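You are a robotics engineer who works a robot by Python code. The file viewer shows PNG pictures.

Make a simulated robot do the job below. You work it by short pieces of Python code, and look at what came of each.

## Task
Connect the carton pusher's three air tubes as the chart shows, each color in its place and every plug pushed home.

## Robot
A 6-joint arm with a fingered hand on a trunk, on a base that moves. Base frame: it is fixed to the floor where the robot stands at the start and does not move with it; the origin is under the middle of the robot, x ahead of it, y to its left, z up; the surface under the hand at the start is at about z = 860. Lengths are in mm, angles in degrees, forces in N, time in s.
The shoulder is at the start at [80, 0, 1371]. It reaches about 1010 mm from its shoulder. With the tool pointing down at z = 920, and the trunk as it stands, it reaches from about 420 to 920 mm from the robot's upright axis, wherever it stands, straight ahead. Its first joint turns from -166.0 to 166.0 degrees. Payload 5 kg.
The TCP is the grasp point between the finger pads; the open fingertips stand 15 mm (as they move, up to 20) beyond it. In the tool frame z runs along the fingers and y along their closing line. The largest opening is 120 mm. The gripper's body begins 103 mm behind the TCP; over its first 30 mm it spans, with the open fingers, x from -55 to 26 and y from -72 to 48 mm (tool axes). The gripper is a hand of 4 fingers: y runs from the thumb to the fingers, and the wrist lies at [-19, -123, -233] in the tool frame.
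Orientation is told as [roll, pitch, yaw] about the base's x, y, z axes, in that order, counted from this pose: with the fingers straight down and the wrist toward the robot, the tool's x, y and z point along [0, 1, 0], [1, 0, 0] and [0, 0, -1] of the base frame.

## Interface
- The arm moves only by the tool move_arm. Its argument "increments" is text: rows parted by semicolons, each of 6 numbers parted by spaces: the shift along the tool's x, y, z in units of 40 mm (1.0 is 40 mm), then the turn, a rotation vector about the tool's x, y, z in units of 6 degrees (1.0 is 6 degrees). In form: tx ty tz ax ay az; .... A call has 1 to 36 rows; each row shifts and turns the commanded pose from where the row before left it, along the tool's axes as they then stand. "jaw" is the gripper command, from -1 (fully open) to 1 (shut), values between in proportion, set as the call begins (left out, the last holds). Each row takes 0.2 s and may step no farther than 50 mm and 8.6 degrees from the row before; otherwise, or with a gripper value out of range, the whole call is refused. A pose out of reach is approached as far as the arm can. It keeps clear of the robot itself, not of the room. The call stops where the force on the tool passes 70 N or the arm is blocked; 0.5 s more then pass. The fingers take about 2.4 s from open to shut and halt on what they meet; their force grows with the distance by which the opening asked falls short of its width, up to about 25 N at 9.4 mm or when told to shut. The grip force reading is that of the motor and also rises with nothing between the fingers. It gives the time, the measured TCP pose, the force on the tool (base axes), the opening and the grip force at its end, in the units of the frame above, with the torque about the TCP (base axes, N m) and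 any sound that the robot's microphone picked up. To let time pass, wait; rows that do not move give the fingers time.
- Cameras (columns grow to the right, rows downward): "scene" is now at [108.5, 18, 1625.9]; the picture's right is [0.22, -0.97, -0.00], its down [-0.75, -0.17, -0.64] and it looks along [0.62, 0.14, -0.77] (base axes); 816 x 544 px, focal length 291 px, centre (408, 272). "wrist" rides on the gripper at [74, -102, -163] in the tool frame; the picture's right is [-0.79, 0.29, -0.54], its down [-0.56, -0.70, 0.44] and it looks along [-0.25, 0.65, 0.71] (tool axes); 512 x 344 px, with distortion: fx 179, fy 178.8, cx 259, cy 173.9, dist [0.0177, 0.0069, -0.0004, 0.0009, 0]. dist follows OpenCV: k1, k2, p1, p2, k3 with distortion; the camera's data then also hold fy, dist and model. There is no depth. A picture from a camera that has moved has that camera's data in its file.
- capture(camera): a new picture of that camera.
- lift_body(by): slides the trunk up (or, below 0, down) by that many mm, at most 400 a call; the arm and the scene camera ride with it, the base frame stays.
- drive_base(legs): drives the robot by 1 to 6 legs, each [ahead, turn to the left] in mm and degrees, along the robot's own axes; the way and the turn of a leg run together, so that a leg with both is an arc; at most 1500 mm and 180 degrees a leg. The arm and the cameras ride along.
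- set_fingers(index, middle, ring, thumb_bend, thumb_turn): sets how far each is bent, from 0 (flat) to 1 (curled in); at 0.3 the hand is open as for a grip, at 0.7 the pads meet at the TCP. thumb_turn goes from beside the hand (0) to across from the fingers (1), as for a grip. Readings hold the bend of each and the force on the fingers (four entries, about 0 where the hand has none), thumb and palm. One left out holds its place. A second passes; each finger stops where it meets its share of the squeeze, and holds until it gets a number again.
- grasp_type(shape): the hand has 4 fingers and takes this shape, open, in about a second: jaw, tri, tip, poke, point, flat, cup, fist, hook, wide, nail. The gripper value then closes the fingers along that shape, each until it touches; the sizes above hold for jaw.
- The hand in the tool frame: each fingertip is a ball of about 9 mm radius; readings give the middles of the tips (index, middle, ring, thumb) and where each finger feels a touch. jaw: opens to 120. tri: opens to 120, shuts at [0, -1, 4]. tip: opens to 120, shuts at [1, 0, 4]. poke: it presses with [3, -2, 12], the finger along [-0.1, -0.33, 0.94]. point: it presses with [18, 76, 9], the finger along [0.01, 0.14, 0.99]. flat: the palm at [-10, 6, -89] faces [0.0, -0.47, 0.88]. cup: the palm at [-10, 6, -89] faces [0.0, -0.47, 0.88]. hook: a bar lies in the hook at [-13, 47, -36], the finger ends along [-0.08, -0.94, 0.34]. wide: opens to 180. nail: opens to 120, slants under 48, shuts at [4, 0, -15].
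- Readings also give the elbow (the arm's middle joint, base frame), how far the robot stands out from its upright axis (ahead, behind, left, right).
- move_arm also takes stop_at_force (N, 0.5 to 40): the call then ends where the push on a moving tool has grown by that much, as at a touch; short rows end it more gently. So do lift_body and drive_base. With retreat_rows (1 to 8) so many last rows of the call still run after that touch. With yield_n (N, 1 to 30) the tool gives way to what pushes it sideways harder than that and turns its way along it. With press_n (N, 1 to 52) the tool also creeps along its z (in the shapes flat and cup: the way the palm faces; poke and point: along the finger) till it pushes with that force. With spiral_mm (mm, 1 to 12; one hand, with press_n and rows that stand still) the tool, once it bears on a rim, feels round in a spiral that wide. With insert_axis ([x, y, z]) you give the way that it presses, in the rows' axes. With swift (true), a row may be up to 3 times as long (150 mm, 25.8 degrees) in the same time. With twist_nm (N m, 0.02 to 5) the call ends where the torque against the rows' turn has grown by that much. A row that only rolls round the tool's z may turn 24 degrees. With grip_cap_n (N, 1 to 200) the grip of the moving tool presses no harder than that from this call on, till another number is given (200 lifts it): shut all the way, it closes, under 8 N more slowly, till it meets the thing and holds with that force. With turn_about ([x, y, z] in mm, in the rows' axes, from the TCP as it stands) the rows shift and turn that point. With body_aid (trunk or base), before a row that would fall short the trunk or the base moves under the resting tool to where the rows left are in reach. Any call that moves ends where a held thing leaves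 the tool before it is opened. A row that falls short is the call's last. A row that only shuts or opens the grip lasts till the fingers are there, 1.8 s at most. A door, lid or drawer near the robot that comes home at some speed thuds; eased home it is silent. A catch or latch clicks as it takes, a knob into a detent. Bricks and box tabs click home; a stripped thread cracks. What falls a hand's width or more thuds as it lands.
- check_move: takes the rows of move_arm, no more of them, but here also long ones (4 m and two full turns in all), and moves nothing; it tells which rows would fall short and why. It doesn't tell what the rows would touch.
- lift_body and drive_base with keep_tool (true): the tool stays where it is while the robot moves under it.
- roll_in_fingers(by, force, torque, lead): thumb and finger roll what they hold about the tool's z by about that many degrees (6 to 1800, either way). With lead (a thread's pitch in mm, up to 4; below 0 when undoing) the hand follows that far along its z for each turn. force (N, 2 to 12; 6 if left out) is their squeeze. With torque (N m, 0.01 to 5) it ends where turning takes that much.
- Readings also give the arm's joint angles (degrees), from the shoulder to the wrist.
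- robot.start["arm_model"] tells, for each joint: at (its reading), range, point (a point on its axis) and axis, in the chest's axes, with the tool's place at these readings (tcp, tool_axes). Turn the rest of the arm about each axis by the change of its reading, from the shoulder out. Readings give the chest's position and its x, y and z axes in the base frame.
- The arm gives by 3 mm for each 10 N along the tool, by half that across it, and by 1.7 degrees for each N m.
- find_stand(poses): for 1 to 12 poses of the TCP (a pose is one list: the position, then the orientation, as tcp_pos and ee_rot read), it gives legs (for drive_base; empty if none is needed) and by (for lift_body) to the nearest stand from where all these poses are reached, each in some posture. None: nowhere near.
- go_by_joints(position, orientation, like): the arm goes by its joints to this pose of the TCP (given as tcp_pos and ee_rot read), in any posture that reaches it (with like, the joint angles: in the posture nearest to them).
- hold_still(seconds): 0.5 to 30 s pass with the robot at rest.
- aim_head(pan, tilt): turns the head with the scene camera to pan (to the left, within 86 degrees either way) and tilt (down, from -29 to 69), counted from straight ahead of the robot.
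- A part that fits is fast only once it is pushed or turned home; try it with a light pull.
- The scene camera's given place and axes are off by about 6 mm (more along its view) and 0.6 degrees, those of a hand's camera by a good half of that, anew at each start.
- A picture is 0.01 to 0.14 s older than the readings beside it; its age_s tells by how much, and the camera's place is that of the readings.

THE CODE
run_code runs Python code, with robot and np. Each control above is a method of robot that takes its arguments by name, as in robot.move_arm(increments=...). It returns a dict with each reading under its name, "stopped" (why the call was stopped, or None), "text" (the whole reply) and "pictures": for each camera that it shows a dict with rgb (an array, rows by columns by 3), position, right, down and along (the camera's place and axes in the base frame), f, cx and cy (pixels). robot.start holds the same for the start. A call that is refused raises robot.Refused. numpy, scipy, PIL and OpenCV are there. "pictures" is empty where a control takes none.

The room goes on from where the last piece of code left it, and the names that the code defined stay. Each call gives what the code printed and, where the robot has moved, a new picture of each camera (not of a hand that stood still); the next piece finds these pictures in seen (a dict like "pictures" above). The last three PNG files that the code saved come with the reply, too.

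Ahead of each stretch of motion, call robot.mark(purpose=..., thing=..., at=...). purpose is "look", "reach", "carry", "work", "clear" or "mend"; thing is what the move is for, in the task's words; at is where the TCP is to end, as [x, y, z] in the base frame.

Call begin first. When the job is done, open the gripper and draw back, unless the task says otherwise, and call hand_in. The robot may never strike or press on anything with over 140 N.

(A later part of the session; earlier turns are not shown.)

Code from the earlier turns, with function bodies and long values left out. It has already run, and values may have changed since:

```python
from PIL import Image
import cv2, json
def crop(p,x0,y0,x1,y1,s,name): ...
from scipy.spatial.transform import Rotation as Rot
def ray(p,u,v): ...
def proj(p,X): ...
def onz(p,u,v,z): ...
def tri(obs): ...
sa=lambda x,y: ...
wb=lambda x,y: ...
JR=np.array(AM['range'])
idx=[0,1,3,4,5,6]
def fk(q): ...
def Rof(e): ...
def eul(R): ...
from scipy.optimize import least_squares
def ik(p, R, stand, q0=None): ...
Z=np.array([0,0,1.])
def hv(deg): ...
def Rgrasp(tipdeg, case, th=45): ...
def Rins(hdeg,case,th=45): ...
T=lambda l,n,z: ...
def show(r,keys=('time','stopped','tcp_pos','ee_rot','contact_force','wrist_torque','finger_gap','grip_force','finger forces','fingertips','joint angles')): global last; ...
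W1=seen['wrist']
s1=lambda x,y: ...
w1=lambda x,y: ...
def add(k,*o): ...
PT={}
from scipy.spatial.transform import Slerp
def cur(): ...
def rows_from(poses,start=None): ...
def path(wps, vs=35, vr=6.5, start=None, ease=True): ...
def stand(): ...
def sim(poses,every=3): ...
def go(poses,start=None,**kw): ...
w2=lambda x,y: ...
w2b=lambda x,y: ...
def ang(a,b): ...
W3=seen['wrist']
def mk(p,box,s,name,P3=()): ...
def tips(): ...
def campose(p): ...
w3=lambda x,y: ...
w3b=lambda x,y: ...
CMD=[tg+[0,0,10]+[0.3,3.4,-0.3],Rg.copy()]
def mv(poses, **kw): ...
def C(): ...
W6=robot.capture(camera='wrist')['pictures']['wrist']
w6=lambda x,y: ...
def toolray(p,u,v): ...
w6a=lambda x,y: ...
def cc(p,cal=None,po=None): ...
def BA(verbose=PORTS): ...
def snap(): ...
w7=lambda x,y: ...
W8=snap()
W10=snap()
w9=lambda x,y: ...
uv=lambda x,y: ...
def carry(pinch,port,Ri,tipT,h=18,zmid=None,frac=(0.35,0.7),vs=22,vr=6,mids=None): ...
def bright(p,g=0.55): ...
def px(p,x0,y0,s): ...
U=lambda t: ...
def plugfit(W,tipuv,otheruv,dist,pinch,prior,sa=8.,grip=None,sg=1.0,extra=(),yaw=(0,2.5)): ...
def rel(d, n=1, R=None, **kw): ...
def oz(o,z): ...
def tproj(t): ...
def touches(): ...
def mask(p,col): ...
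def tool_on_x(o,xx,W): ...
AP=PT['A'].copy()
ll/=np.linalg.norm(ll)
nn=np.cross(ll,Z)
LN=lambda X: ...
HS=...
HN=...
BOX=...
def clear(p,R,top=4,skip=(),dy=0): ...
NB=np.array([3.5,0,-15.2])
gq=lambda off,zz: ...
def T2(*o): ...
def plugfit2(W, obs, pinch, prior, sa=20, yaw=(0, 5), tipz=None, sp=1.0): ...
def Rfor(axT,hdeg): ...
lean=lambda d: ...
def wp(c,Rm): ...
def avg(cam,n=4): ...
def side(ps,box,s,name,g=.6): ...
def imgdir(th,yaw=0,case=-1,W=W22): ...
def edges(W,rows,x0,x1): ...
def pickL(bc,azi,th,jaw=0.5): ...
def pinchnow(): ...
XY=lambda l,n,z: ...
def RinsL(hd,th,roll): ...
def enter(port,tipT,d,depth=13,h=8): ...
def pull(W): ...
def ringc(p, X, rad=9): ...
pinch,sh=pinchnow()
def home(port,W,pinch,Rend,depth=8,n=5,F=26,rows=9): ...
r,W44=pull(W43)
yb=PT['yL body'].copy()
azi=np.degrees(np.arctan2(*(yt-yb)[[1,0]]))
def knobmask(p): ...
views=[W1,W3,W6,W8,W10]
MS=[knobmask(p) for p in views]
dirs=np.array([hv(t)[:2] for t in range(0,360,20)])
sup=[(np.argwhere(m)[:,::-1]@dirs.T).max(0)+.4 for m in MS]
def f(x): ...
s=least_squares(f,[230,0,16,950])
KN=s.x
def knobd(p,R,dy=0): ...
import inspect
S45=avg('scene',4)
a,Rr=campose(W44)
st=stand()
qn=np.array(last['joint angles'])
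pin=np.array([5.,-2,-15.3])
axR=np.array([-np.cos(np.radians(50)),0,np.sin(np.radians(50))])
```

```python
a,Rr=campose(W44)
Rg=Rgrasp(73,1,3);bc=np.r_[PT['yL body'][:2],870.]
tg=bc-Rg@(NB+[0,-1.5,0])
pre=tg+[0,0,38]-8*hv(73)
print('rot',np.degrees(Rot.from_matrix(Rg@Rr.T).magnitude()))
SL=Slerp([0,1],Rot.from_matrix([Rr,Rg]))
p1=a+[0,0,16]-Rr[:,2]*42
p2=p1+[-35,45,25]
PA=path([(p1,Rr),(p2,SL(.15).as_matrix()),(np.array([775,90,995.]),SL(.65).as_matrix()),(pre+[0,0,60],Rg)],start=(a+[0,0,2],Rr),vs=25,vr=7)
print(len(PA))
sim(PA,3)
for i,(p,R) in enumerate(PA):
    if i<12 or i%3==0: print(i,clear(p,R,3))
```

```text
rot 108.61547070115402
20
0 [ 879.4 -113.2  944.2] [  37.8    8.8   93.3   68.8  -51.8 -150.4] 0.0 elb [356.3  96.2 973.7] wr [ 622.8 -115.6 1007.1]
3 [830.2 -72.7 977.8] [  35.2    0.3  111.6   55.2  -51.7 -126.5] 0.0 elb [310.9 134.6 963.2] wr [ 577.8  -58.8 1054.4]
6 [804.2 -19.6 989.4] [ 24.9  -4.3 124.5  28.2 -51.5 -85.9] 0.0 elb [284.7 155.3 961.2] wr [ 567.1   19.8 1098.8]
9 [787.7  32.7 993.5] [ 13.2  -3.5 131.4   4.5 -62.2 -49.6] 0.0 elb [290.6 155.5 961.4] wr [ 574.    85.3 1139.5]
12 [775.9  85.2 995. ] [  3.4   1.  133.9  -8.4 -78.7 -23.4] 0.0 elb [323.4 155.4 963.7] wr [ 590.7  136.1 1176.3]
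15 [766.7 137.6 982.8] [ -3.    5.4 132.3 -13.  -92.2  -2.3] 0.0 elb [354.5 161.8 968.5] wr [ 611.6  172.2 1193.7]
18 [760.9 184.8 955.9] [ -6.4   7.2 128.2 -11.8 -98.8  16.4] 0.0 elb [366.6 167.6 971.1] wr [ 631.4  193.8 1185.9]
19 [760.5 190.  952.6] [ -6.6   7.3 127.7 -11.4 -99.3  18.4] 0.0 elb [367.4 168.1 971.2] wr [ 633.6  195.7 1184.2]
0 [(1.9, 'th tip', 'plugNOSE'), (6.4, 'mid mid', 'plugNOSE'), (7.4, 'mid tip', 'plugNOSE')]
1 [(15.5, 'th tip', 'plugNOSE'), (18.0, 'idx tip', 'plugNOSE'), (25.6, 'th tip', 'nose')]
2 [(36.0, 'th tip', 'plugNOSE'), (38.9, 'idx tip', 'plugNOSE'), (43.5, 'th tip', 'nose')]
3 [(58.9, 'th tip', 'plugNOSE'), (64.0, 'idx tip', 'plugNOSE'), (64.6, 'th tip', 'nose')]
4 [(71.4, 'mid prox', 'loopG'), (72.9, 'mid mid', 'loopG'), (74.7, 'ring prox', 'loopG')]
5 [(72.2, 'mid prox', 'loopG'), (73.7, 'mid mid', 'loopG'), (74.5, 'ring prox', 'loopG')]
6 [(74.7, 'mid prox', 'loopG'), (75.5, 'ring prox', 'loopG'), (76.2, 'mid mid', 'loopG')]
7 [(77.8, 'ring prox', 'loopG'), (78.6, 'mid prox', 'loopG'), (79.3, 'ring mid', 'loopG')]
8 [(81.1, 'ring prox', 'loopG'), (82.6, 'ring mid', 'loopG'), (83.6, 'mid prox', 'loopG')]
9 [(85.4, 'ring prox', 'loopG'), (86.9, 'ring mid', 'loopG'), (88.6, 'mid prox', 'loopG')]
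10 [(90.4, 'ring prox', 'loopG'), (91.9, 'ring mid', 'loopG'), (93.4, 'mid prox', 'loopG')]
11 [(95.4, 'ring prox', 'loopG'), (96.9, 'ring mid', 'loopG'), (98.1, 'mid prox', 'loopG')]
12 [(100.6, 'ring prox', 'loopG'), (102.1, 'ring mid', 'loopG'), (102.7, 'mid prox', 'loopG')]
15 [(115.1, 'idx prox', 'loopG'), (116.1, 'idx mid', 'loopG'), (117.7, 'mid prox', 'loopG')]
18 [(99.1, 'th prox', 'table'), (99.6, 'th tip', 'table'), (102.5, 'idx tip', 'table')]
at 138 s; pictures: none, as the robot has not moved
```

```python
a,Rr=campose(W44)
CMD[0],CMD[1]=a+[1.2,0.3,3.6],Rr
robot.mark(purpose='clear',thing='red plug in NOSE',at=list(p1))
r=mv([(a+[0,0,2],Rr)]*3,jaw=0.5)
W46=snap()
if last['finger_gap']>20:
    r=mv(PA[:3])
    THING='yellow tube, left plug'
    robot.mark(purpose='reach',thing=THING,at=list(tg))
    r=mv(PA[3:])
    if not r['stopped']:
        r=robot.lift_body(by=-60);show(r);CMD[0]=CMD[0]+[0,0,-60]
        W47=avg('wrist',3);print(campose(W47)[0],CMD[0])
        mk(W47,(150,80,370,260),5,'w47.png',[PT['yL body'],PT['yL tip']])
```

```text
{'time': 139.0, 'stopped': None, 'tcp_pos': [887.7, -117.2, 937.9], 'ee_rot': [-79.2, -0.2, 62.0], 'contact_force': [-1.2, 0.6, -0.4], 'wrist_torque': [0.0, -0.03, -0.01], 'finger_gap': 27.8, 'grip_force': 0.1, 'finger forces': [0.0, 0.0, 0.2, 0.1, 0.0, 0.0], 'fingertips': [[4.1, 20.9, -16.0], [-11.1, -4.1, -65.2], [-32.2, -6.3, -73.9], [1.8, -25.3, -17.2]], 'joint angles': [37.7, 9.9, 0.0, 90.6, 70.0, -51.1, -152.3]}
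   err [-1.8 -0.1 -0.5] [-0.1 -0.1  0.2]
{'time': 140.2, 'stopped': None, 'tcp_pos': [845.5, -89.1, 963.6], 'ee_rot': [-77.0, -1.4, 59.8], 'contact_force': [-0.7, 0.0, -0.1], 'wrist_torque': [0.0, 0.0, -0.01], 'finger_gap': 31.2, 'grip_force': 0.0, 'finger forces': [0.0, 0.0, 0.1, 0.0, 0.0, 0.0], 'fingertips': [[3.3, 24.7, -14.7], [-11.0, -4.8, -55.1], [-32.8, -8.7, -65.9], [2.8, -25.4, -17.8]], 'joint angles': [37.5, 2.9, 0.0, 104.8, 62.9, -52.8, -140.3]}
   err [ 0.6  1.  -2.7] [-0.4  0.2 -0.1]
{'time': 144.1, 'stopped': None, 'tcp_pos': [758.9, 190.7, 949.9], 'ee_rot': [2.8, 0.1, -16.9], 'contact_force': [-0.6, -0.3, 0.8], 'wrist_torque': [0.01, -0.01, 0.0], 'finger_gap': 31.2, 'grip_force': 0.1, 'finger forces': [0.0, 0.0, 0.0, 0.0, 0.0, 0.0], 'fingertips': [[3.3, 24.7, -14.7], [-11.0, -4.8, -55.1], [-32.8, -8.7, -65.9], [2.8, -25.4, -17.8]], 'joint angles': [-6.7, 6.9, 0.0, 127.7, -11.7, -99.0, 18.4]}
   err [-1.6  0.7 -2.7] [-0.2  0.2  0.1]
{'time': 145.4, 'stopped': None, 'tcp_pos': [758.7, 190.3, 889.6], 'ee_rot': [2.8, 0.0, -16.9], 'contact_force': [-0.7, 0.6, 0.2], 'wrist_torque': [0.02, 0.01, 0.03], 'finger_gap': 31.2, 'grip_force': 0.1, 'finger forces': [0.0, 0.1, 0.0, 0.0, 0.0, 0.0], 'fingertips': [[3.3, 24.7, -14.7], [-11.0, -4.8, -55.1], [-32.8, -8.7, -65.9], [2.8, -25.4, -17.8]], 'joint angles': [-6.7, 6.8, 0.0, 127.7, -11.6, -98.9, 18.3]}
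[758.3 190.4 891. ] [760.5 190.  892.6]
at 145 s; pictures: scene, wrist, w47.png
```

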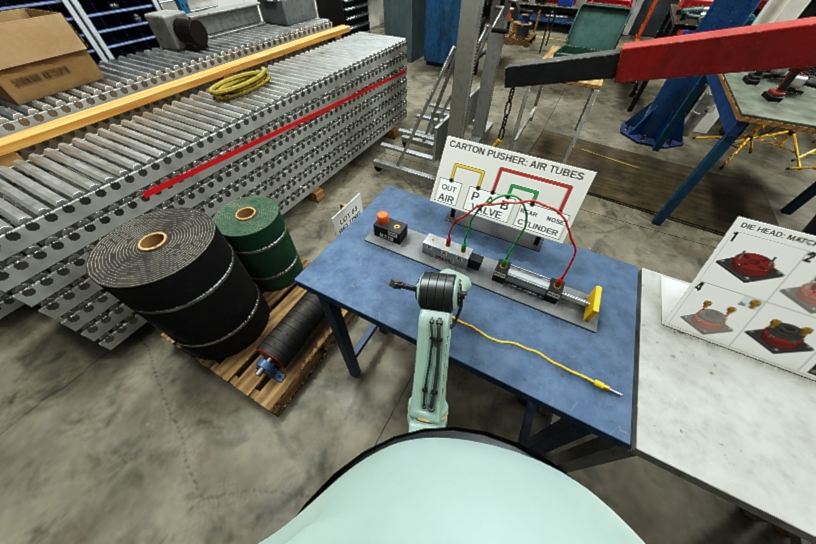

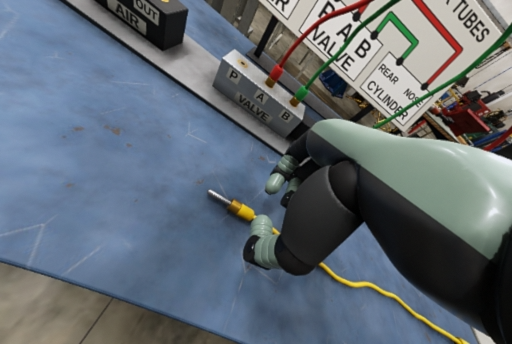

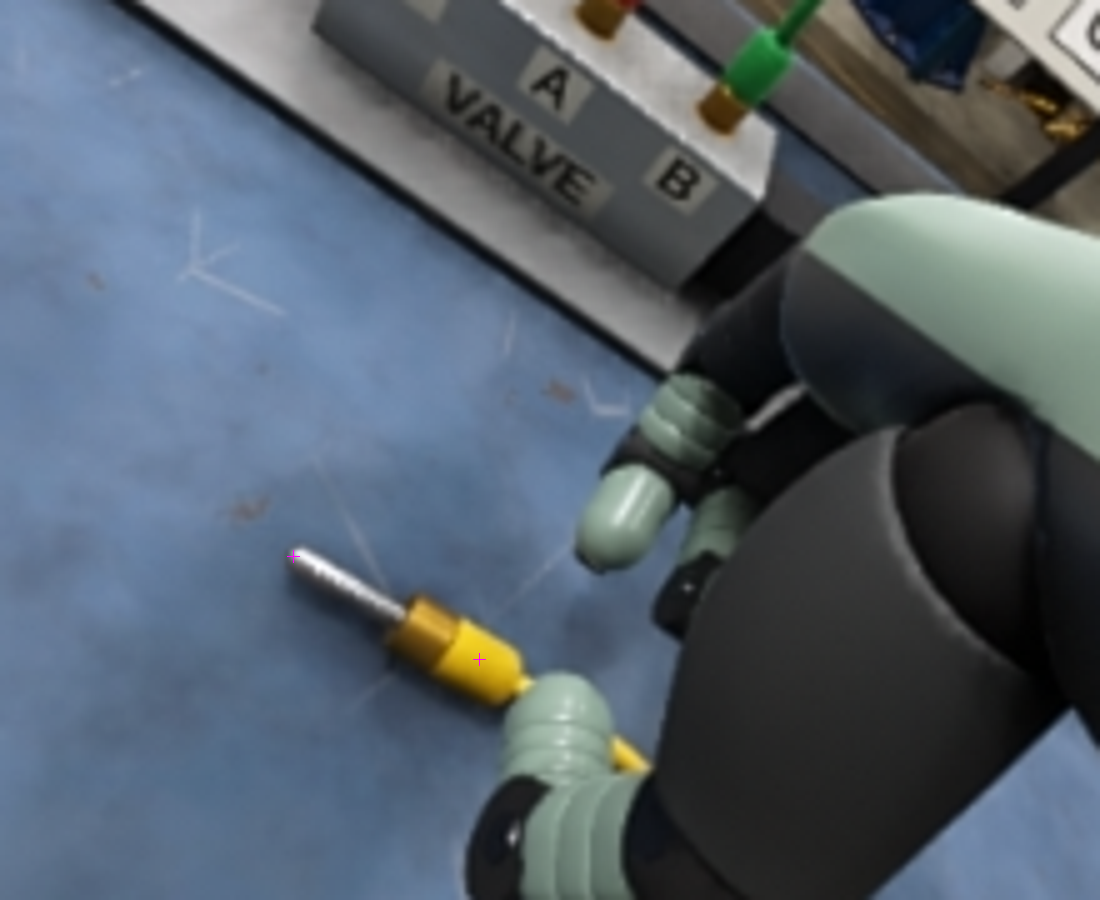

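```python
mk(W47,(200,180,270,230),16,'w47b.png',[PT['yL body'],PT['yL tip']])
```

```text
at 145 s; pictures: w47b.png
```

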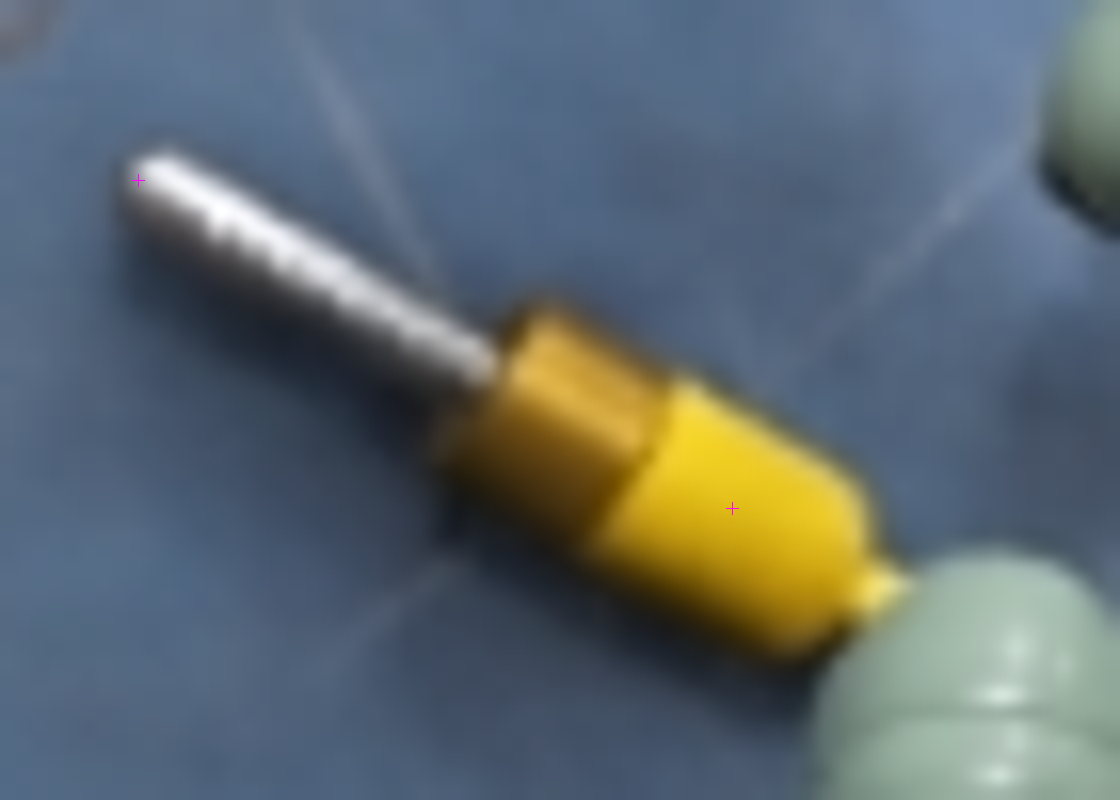

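```python
q=px(W47,200,180,16)
for z in (868,869.5,871):
    pts=[oz(q(*u),z) for u in [(138,183),(490,378),(633,463),(828,580)]]
    d=pts[0]-pts[3];print(z,np.round(pts,1).tolist(),'az',np.degrees(np.arctan2(d[1],d[0])).round(1),[np.linalg.norm(p-pts[0]).round(1) for p in pts])
```

```text
868 [[776.4, 247.3, 868.0], [768.8, 219.4, 868.0], [765.2, 207.5, 868.0], [760.0, 190.7, 868.0]] az 73.8 [np.float64(0.0), np.float64(28.9), np.float64(41.4), np.float64(58.9)]
869.5 [[775.6, 247.6, 869.5], [768.1, 220.0, 869.5], [764.5, 208.1, 869.5], [759.3, 191.5, 869.5]] az 73.8 [np.float64(0.0), np.float64(28.7), np.float64(41.0), np.float64(58.4)]
871 [[774.9, 247.9, 871.0], [767.4, 220.5, 871.0], [763.8, 208.7, 871.0], [758.7, 192.2, 871.0]] az 73.8 [np.float64(0.0), np.float64(28.4), np.float64(40.7), np.float64(58.0)]
at 145 s; pictures: none, as the robot has not moved
```

```python
THING='yellow tube, left plug'
pickL(np.array([762.2,198.7,870.]),73.8,3)
W48=snap();print(campose(W48)[0],tips())
mk(W48,(195,140,315,240),9,'w48.png')
```

```text
{'time': 146.8, 'stopped': None, 'tcp_pos': [762.1, 196.0, 855.3], 'ee_rot': [2.7, 0.0, -16.3], 'contact_force': [-0.2, -0.7, 0.9], 'wrist_torque': [-0.02, 0.03, 0.03], 'finger_gap': 31.2, 'grip_force': 0.1, 'finger forces': [0.1, 0.0, 0.0, 0.0, 0.0, 0.0], 'fingertips': [[3.3, 24.7, -14.7], [-11.0, -4.8, -55.1], [-32.8, -8.7, -65.9], [2.8, -25.4, -17.8]], 'joint angles': [-7.3, 4.3, 0.0, 123.9, -11.6, -92.7, 19.6]}
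   err [-0.8  0.3 -2.8] [-0.3  0.1 -0.1]
{'time': 148.1, 'stopped': None, 'tcp_pos': [763.0, 195.5, 854.7], 'ee_rot': [2.8, -0.1, -16.4], 'contact_force': [0.7, -0.6, 3.1], 'wrist_torque': [0.02, -0.02, -0.01], 'finger_gap': 31.2, 'grip_force': 0.1, 'finger forces': [3.6, 0.1, 0.1, 0.0, 0.1, 0.0], 'fingertips': [[3.4, 23.6, -14.8], [-11.0, -4.8, -55.1], [-32.8, -8.7, -65.9], [2.8, -25.4, -17.8]], 'joint angles': [-7.3, 4.1, 0.0, 123.7, -11.6, -92.1, 19.8]}
   err [ 0.1 -0.2 -3.4] [-0.2 -0.  -0.2]
[[7.8, 18.3, -6.0], None, None, None]
[762.5 196.3 853.5] [array([786.4, 191.4, 869.7]), array([739.1, 204.5, 872.6])]
at 148 s; pictures: scene, wrist, w48.png
```

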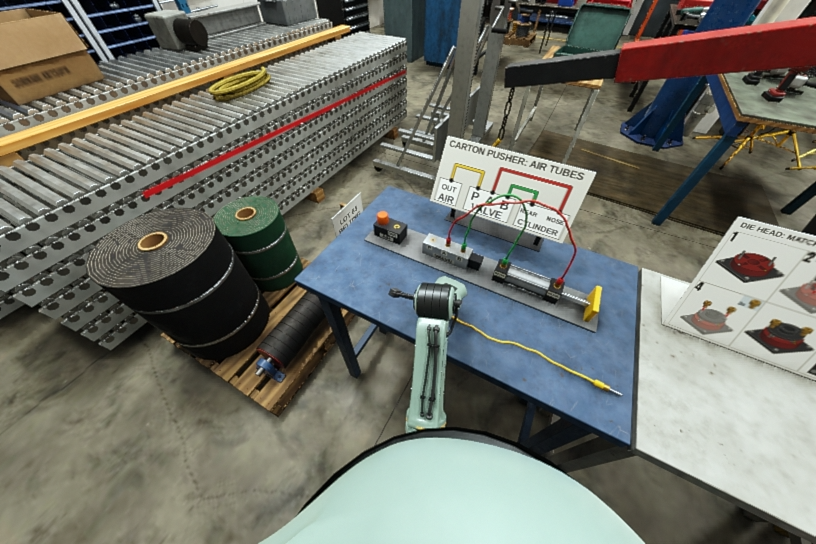

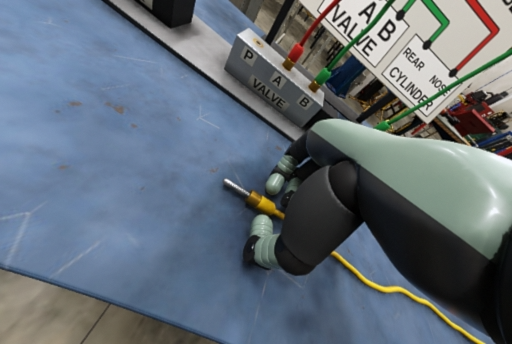

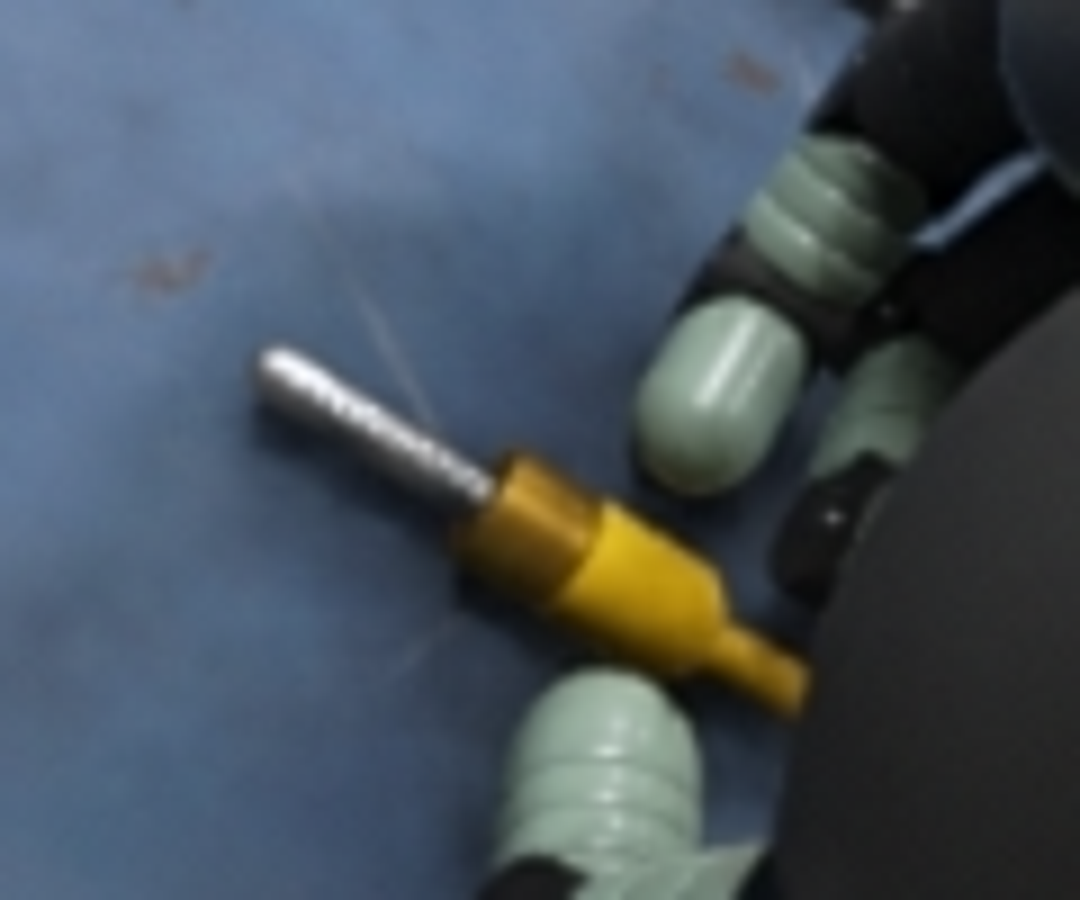

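```python
p,R=C()
r=mv([(p,R)]*6,jaw=1,grip_cap_n=6,press_n=3,insert_axis=list(R.T@-Z));print(touches())
W49=snap()
if 5<last['finger_gap']<18:
    robot.mark(purpose='carry',thing='yellow tube, left plug to OUT',at=list(PT['OUT']+[15,5,22]))
    a,Rr=campose(W49);CMD[0]=a.copy()
    r=mv([(a+[0,0,2],R),(a+[0,0,5],R),(a+[0,0,9],R),(a+[0,0,14],R)],jaw=1,grip_cap_n=200);print(touches())
    W50=avg('wrist',3);print(pinchnow())
    mk(W50,(195,150,305,240),12,'w50.png')
```

```text
{'time': 150.2, 'stopped': None, 'tcp_pos': [762.5, 195.8, 854.3], 'ee_rot': [2.7, -0.1, -16.3], 'contact_force': [0.3, 0.1, 2.5], 'wrist_torque': [-0.01, -0.03, -0.01], 'finger_gap': 10.2, 'grip_force': 5.8, 'finger forces': [7.3, 0.0, 0.1, 0.0, 5.5, 0.1], 'fingertips': [[5.5, 12.0, -15.4], [-10.5, -3.8, -66.8], [-32.7, -7.6, -74.1], [3.7, -17.2, -17.4]], 'joint angles': [-7.3, 4.1, 0.0, 123.7, -11.6, -92.2, 19.8]}
   err [-0.4  0.1 -3.8] [-0.3 -0.  -0.1]
[[5.0, 7.7, -12.5], None, None, [2.9, -8.6, -14.5]]
{'time': 151.4, 'stopped': None, 'tcp_pos': [764.2, 195.9, 866.6], 'ee_rot': [2.7, 0.0, -16.3], 'contact_force': [-0.3, 1.7, -0.6], 'wrist_torque': [0.05, -0.06, 0.02], 'finger_gap': 7.4, 'grip_force': 25.6, 'finger forces': [21.2, 0.0, 0.1, 0.0, 20.9, 0.0], 'fingertips': [[4.8, 11.1, -15.1], [-11.4, -2.6, -68.5], [-32.4, -4.9, -76.6], [2.5, -15.2, -18.4]], 'joint angles': [-7.4, 5.2, 0.0, 124.9, -11.7, -94.5, 19.3]}
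   err [ 2.1 -0.6 -0.5] [-0.3  0.1 -0.1]
[[5.2, 5.1, -15.3], None, None, [3.1, -8.8, -16.0]]
(array([  3.6,  -2. , -16.1]), np.float64(1.742300166142617))
at 151 s; pictures: scene, wrist, w50.png
```

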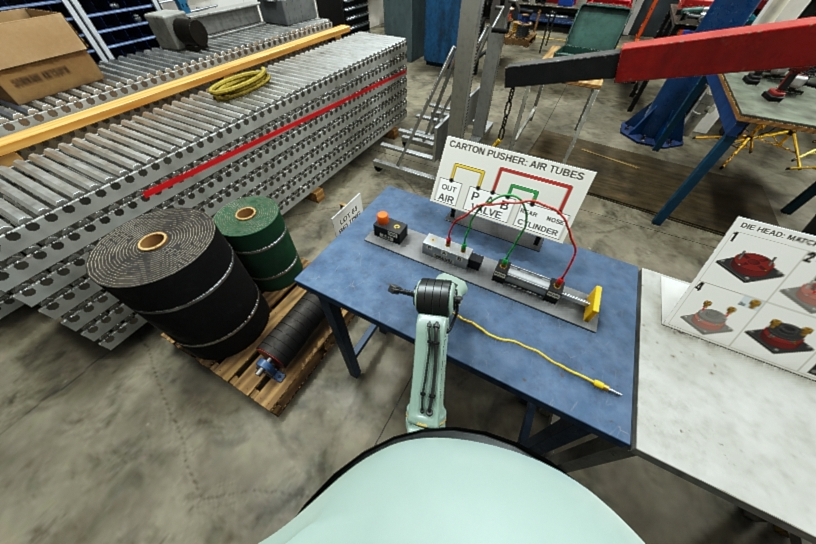

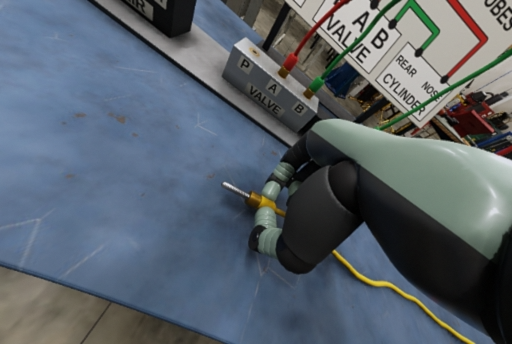

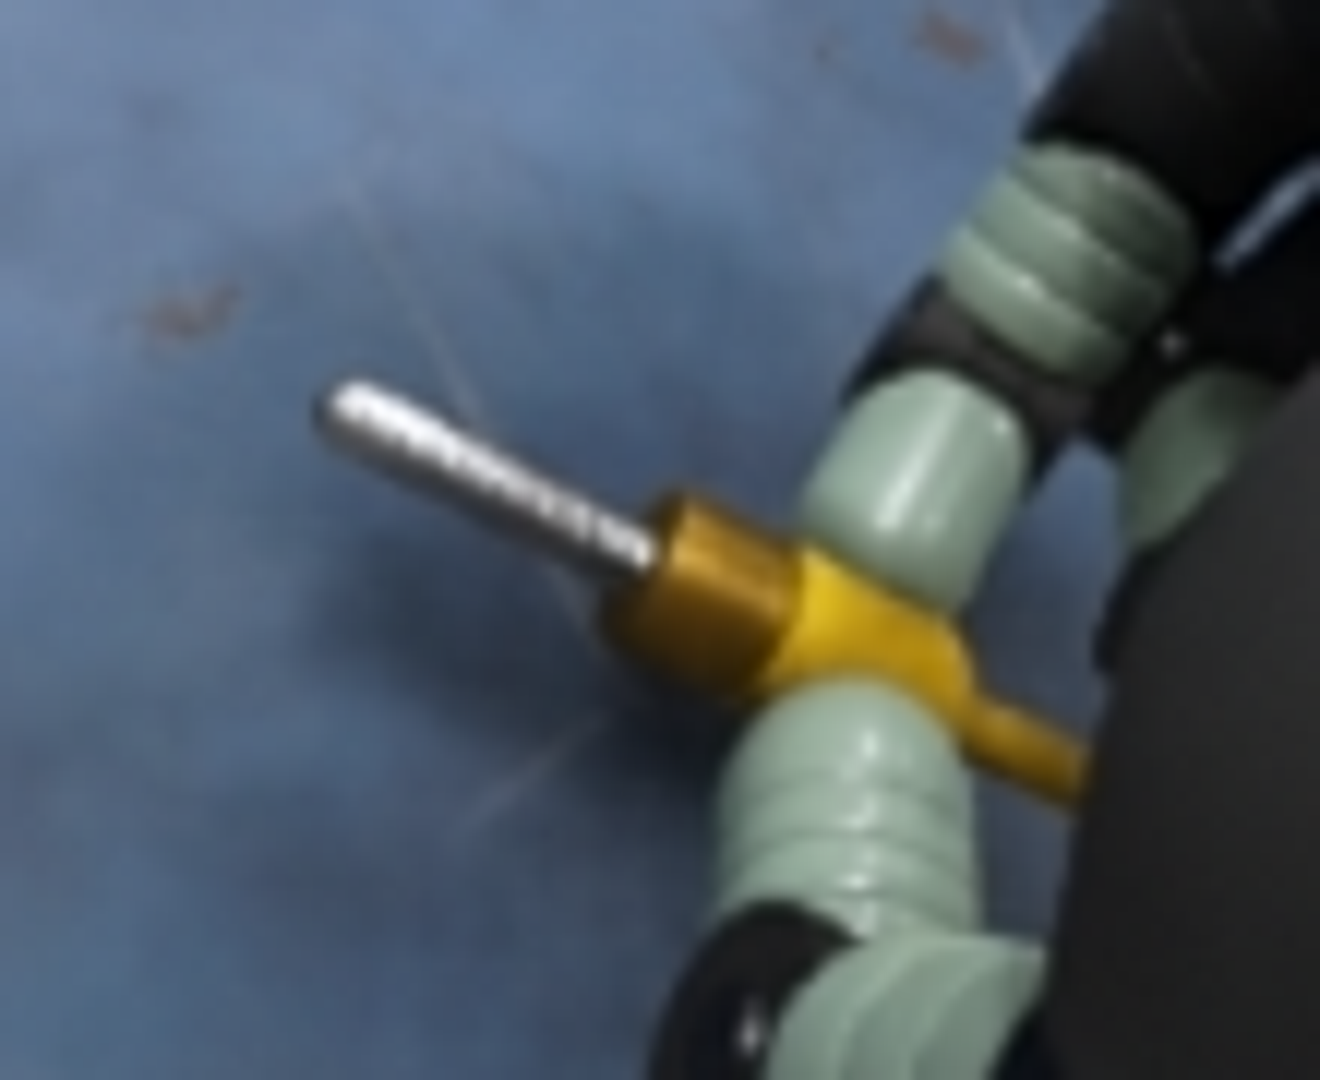

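```python
pinch=pinchnow()[0]
q=px(W50,195,150,12)
tipT,axT=plugfit2(W50,[(q(320,400),0,.5),(q(640,558),30,.5),(q(775,622),41.5,.7)],pinch,np.array([1.,0,0]),sa=6,yaw=(-1.7,4))
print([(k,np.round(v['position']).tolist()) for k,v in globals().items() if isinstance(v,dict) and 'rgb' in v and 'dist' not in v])
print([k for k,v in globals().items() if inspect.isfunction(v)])
```

```text
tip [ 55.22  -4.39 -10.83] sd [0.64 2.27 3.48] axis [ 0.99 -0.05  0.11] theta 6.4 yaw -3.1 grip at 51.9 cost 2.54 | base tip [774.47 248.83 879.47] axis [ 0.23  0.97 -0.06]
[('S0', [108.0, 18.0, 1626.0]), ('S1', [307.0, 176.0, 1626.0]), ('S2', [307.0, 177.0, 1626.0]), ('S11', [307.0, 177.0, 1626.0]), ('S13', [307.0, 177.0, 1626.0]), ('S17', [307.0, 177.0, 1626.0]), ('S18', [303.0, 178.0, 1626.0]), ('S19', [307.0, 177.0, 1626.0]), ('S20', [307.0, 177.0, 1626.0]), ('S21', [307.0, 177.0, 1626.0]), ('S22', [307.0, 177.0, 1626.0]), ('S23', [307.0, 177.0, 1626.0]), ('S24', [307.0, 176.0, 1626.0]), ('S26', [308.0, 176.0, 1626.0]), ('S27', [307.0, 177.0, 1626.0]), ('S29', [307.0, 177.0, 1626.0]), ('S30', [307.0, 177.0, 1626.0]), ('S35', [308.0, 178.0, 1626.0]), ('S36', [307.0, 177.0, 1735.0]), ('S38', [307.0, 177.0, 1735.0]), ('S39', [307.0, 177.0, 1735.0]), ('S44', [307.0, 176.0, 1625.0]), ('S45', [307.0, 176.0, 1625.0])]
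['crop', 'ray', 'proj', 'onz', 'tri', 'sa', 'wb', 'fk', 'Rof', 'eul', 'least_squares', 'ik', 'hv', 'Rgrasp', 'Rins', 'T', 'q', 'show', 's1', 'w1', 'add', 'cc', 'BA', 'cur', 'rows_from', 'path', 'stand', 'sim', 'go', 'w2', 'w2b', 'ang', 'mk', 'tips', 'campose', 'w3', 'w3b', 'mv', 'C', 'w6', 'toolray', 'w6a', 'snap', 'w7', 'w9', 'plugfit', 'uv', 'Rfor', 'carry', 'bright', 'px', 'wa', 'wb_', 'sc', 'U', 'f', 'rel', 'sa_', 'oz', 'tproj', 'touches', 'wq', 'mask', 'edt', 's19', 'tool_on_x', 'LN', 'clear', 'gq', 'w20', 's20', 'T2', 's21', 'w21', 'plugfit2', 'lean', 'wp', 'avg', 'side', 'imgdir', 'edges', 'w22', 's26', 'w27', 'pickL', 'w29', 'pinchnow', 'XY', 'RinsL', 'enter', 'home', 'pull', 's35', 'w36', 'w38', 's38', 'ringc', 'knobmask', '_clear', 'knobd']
at 151 s; pictures: none, as the robot has not moved
```

```python
names=['S11','S13','S17','S18','S29','S30','S35','S36']
ims=[]
for n in names:
    im=np.array(Image.fromarray(globals()[n]['rgb']).crop((340,170,660,450)).resize((480,420),Image.BICUBIC))
    cv2.putText(im,n,(5,20),0,.7,(255,255,0),2);ims.append(im)
Image.fromarray(np.vstack([np.hstack(ims[:4]),np.hstack(ims[4:])])).save('hist.png')
```

```text
at 151 s; pictures: hist.png
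```

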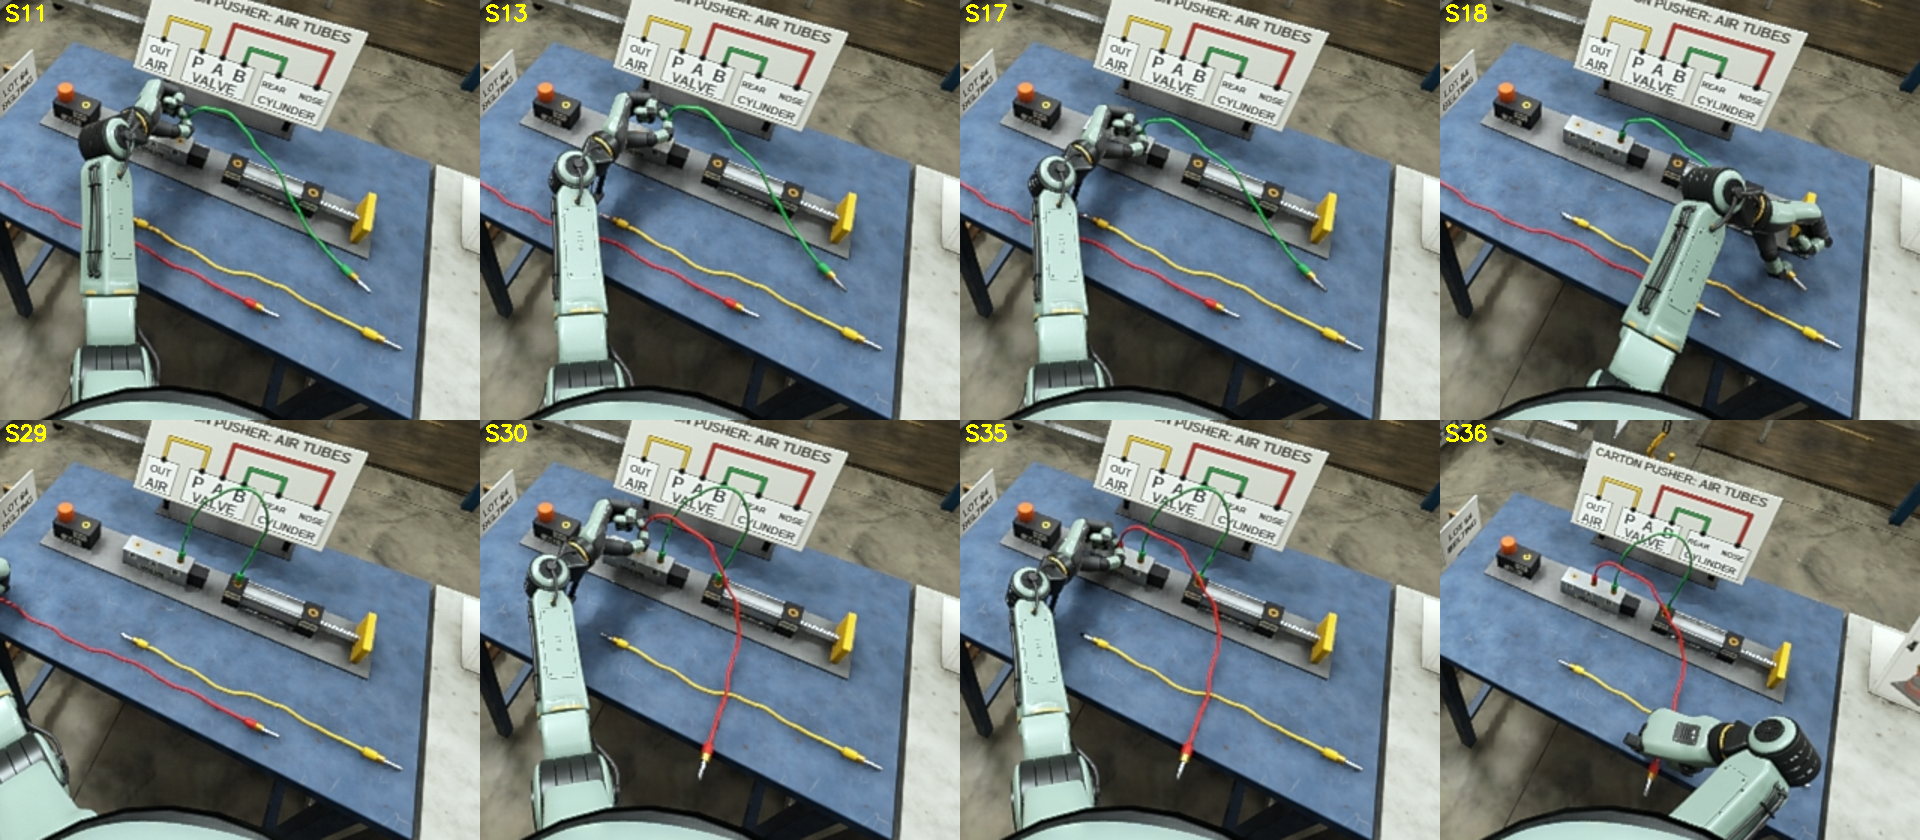

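```python
tipT=np.array([55.3,-3,-14.]);
R0=CMD[1];Rend=RinsL(20,3,0)
SL=Slerp([0,1],Rot.from_matrix([R0,Rend]))
print('angle',np.degrees(Rot.from_matrix(Rend@R0.T).magnitude()))
for f_ in np.linspace(0,1,9):
    Rm=SL(f_).as_matrix();print(round(f_,2),'free dir in tool',Rm.T@hv(250-22*f_),'down',Rm.T@-Z,'z az',np.degrees(np.arctan2(Rm[1,2],Rm[0,2])).round())
pend=PT['OUT']+[0,0,13]-Rend@tipT
PB=path([wp(XY(-40,-187,925),SL(.1).as_matrix()),wp(XY(60,-150,990),SL(.5).as_matrix()),wp(XY(160,-60,1005),SL(.88).as_matrix()),(pend+[-4,0,10],Rend),(pend,Rend)],start=C(),vs=22,vr=6)
print(len(PB));sim(PB,2)
for i,(p,R) in enumerate(PB):
    if i%2==0 or i>len(PB)-8: print(i,LN(p+R@tipT),clear(p,R,2,dy=-12),knobd(p,R,-12))
```

```text
angle 142.68386842201525
0.0 free dir in tool [-1.  -0.1 -0.1] down [-0.1 -0.   1. ] z az 74.0
0.12 free dir in tool [-0.9 -0.3  0. ] down [ 0.1 -0.2  1. ] z az -25.0
0.25 free dir in tool [-0.8 -0.6 -0. ] down [ 0.2 -0.3  0.9] z az -25.0
0.38 free dir in tool [-0.7 -0.7 -0.1] down [ 0.4 -0.4  0.8] z az -21.0
0.5 free dir in tool [-0.5 -0.9 -0.2] down [ 0.6 -0.5  0.7] z az -15.0
0.62 free dir in tool [-0.3 -0.9 -0.4] down [ 0.7 -0.4  0.5] z az -8.0
0.75 free dir in tool [-0.1 -0.8 -0.6] down [ 0.9 -0.3  0.3] z az 0.0
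0.88 free dir in tool [-0.  -0.7 -0.7] down [ 1.  -0.2  0.2] z az 9.0
1.0 free dir in tool [ 0.  -0.5 -0.9] down [ 1.  -0.   0.1] z az 20.0
27
0 [764.5 199.1 876.7] [ -8.    5.3 126.2 -11.9 -94.1  17.4] 0.0 elb [353.3 168.5 908.5] wr [ 631.1  204.5 1104.7]
2 [774.9 210.6 909.6] [-10.7   5.3 129.6 -13.7 -90.4   9.9] 0.0 elb [352.8 172.1 908.5] wr [ 616.7  219.  1120.9]
4 [787.1 225.2 930.2] [-13.1   4.4 131.  -14.6 -84.    2.7] 0.0 elb [346.1 173.9 907.4] wr [ 605.9  231.7 1122.3]
6 [800.3 242.2 947.7] [-15.1   3.5 131.4 -14.3 -76.7  -4.9] 0.0 elb [339.4 174.7 906.3] wr [ 599.   241.7 1118.7]
8 [814.8 260.5 962.2] [-16.3   2.7 130.7 -12.6 -68.7 -13.2] 0.0 elb [333.7 174.4 905.5] wr [ 596.9  248.4 1111. ]
10 [830.8 279.1 973.8] [-16.6   2.3 129.   -8.8 -60.3 -23.1] 0.0 elb [330.5 173.8 905. ] wr [ 600.5  251.1 1100.2]
12 [848.3 296.8 982.6] [-15.9   2.3 126.3  -2.1 -52.2 -35.6] 0.0 elb [331.2 173.3 905.1] wr [ 610.5  249.5 1087.3]
14 [867.8 315.5 989.9] [-14.6   3.4 122.6   7.9 -45.5 -51.2] 0.0 elb [338.6 173.9 906.2] wr [ 627.4  246.1 1074.5]
16 [889.7 335.7 996.6] [-13.2   5.6 117.8  21.  -41.2 -70.1] 0.0 elb [354.1 175.8 908.9] wr [ 651.9  242.2 1063.4]
18 [ 914.3  354.7 1002. ] [-11.4   8.9 111.7  36.4 -40.1 -91.5] 0.0 elb [377.6 177.7 914.1] wr [ 684.2  236.1 1054.1]
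20 [ 941.8  369.7 1005.3] [  -9.2   13.4  104.2   51.5  -42.5 -113.1] 0.0 elb [408.5 178.5 923.3] wr [ 724.   226.1 1046.5]
22 [ 973.6  378.4 1005.9] [  -6.6   19.2   94.5   64.3  -47.8 -133.3] 0.0 elb [447.6 176.6 938.7] wr [ 772.5  210.7 1040.1]
24 [1016.7  383.3  999. ] [  -4.2   27.6   79.6   74.6  -54.5 -153.3] 0.0 elb [500.3 172.6 967.4] wr [ 835.7  193.5 1030.6]
26 [1027.2  383.6  985.9] [  -3.6   29.7   73.8   77.6  -55.9 -160.1] 0.0 elb [512.7 171.  975.7] wr [ 851.7  188.8 1017.6]
0 [  -2.9 -193.8  892.5] [(19.6, 'th prox', 'table'), (20.4, 'th tip', 'table')] [(289.8, 'idx prox'), (292.5, 'idx mid')]
2 [  10.7 -196.   920.4] [(47.4, 'th prox', 'table'), (50.4, 'th tip', 'table')] [(272.8, 'idx prox'), (273.8, 'idx mid')]
4 [  26.2 -196.5  935. ] [(63.0, 'th prox', 'table'), (66.0, 'th tip', 'table')] [(254.5, 'idx prox'), (255.5, 'idx mid')]
6 [  42.9 -195.3  945.6] [(75.9, 'th prox', 'table'), (78.9, 'th tip', 'table')] [(237.5, 'idx prox'), (238.5, 'idx mid')]
8 [  59.8 -191.9  952.7] [(86.3, 'th prox', 'table'), (89.3, 'th tip', 'table')] [(220.0, 'mid prox'), (221.5, 'mid mid')]
10 [  76.3 -185.4  956.6] [(94.5, 'th prox', 'table'), (97.5, 'th tip', 'table')] [(201.7, 'mid prox'), (203.2, 'mid mid')]
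12 [  91.5 -175.4  957.8] [(100.6, 'th prox', 'table'), (103.6, 'th tip', 'table')] [(184.8, 'mid prox'), (186.3, 'mid mid')]
14 [ 107.6 -161.8  957.8] [(105.6, 'camera', 'table'), (106.1, 'th prox', 'table')] [(168.0, 'mid prox'), (169.5, 'mid mid')]
16 [ 125.4 -144.3  957.8] [(87.6, 'camera', 'table'), (108.4, 'th prox', 'valve')] [(149.9, 'idx tip'), (151.0, 'mid prox')]
18 [ 142.7 -122.2  957.5] [(74.6, 'camera', 'table'), (94.8, 'th prox', 'valve')] [(125.8, 'idx tip'), (129.8, 'idx mid')]
20 [157.3 -94.4 956.2] [(65.5, 'camera', 'table'), (83.3, 'th prox', 'air')] [(101.2, 'idx tip'), (105.3, 'th tip')]
21 [162.9 -78.2 955.1] [(62.0, 'camera', 'table'), (75.2, 'th prox', 'air')] [(89.1, 'idx tip'), (92.4, 'th tip')]
22 [167.6 -59.2 953.5] [(59.0, 'camera', 'table'), (69.5, 'th prox', 'air')] [(76.2, 'idx tip'), (79.7, 'th tip')]
23 [173.5 -34.5 950.1] [(55.4, 'camera', 'table'), (66.0, 'th prox', 'air')] [(60.4, 'idx tip'), (63.4, 'idx mid')]
24 [178.1 -11.  944.7] [(41.5, 'camera', 'valve'), (50.1, 'wrist', 'tubeA')] [(47.2, 'idx tip'), (47.5, 'idx mid')]
25 [179.4  -0.8 938.3] [(24.6, 'camera', 'valve'), (36.3, 'wrist', 'tubeA')] [(38.0, 'idx mid'), (39.0, 'idx tip')]
26 [180.    1.2 931.4] [(21.8, 'camera', 'valve'), (32.4, 'wrist', 'tubeA')] [(31.3, 'idx mid'), (32.4, 'idx tip')]
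at 151 s; pictures: none, as the robot has not moved
```

```python
robot.mark(purpose='carry',thing='yellow tube, left plug to OUT',at=list(pend))
r=mv(PB);print(touches(),pinchnow())
W51=avg('wrist',3);S51=avg('scene',3)
mk(W51,(195,150,305,240),12,'w51.png',[PT['OUT']])
mk(S51,(340,170,600,400),5,'s51.png')
```

```text
{'time': 157.3, 'stopped': None, 'tcp_pos': [1028.1, 383.2, 985.2], 'ee_rot': [-87.1, 0.2, 109.9], 'contact_force': [0.8, 0.2, -0.2], 'wrist_torque': [0.01, -0.01, -0.02], 'finger_gap': 7.0, 'grip_force': 25.0, 'finger forces': [21.2, 0.1, 0.0, 0.1, 21.4, 0.0], 'fingertips': [[4.8, 11.1, -15.1], [-11.4, -2.6, -68.5], [-33.0, -4.6, -77.9], [4.0, -16.4, -16.9]], 'joint angles': [-3.6, 29.6, 0.0, 73.6, 78.0, -55.8, -160.8]}
   err [ 0.9 -0.4 -0.7] [14.1  8.2 -0.5]
[[5.1, 4.7, -14.3], None, None, [4.5, -8.8, -15.4]] (array([  4.4,  -2.6, -15.4]), np.float64(-1.4581231558972305))
at 157 s; pictures: scene, wrist, w51.png, s51.png
```

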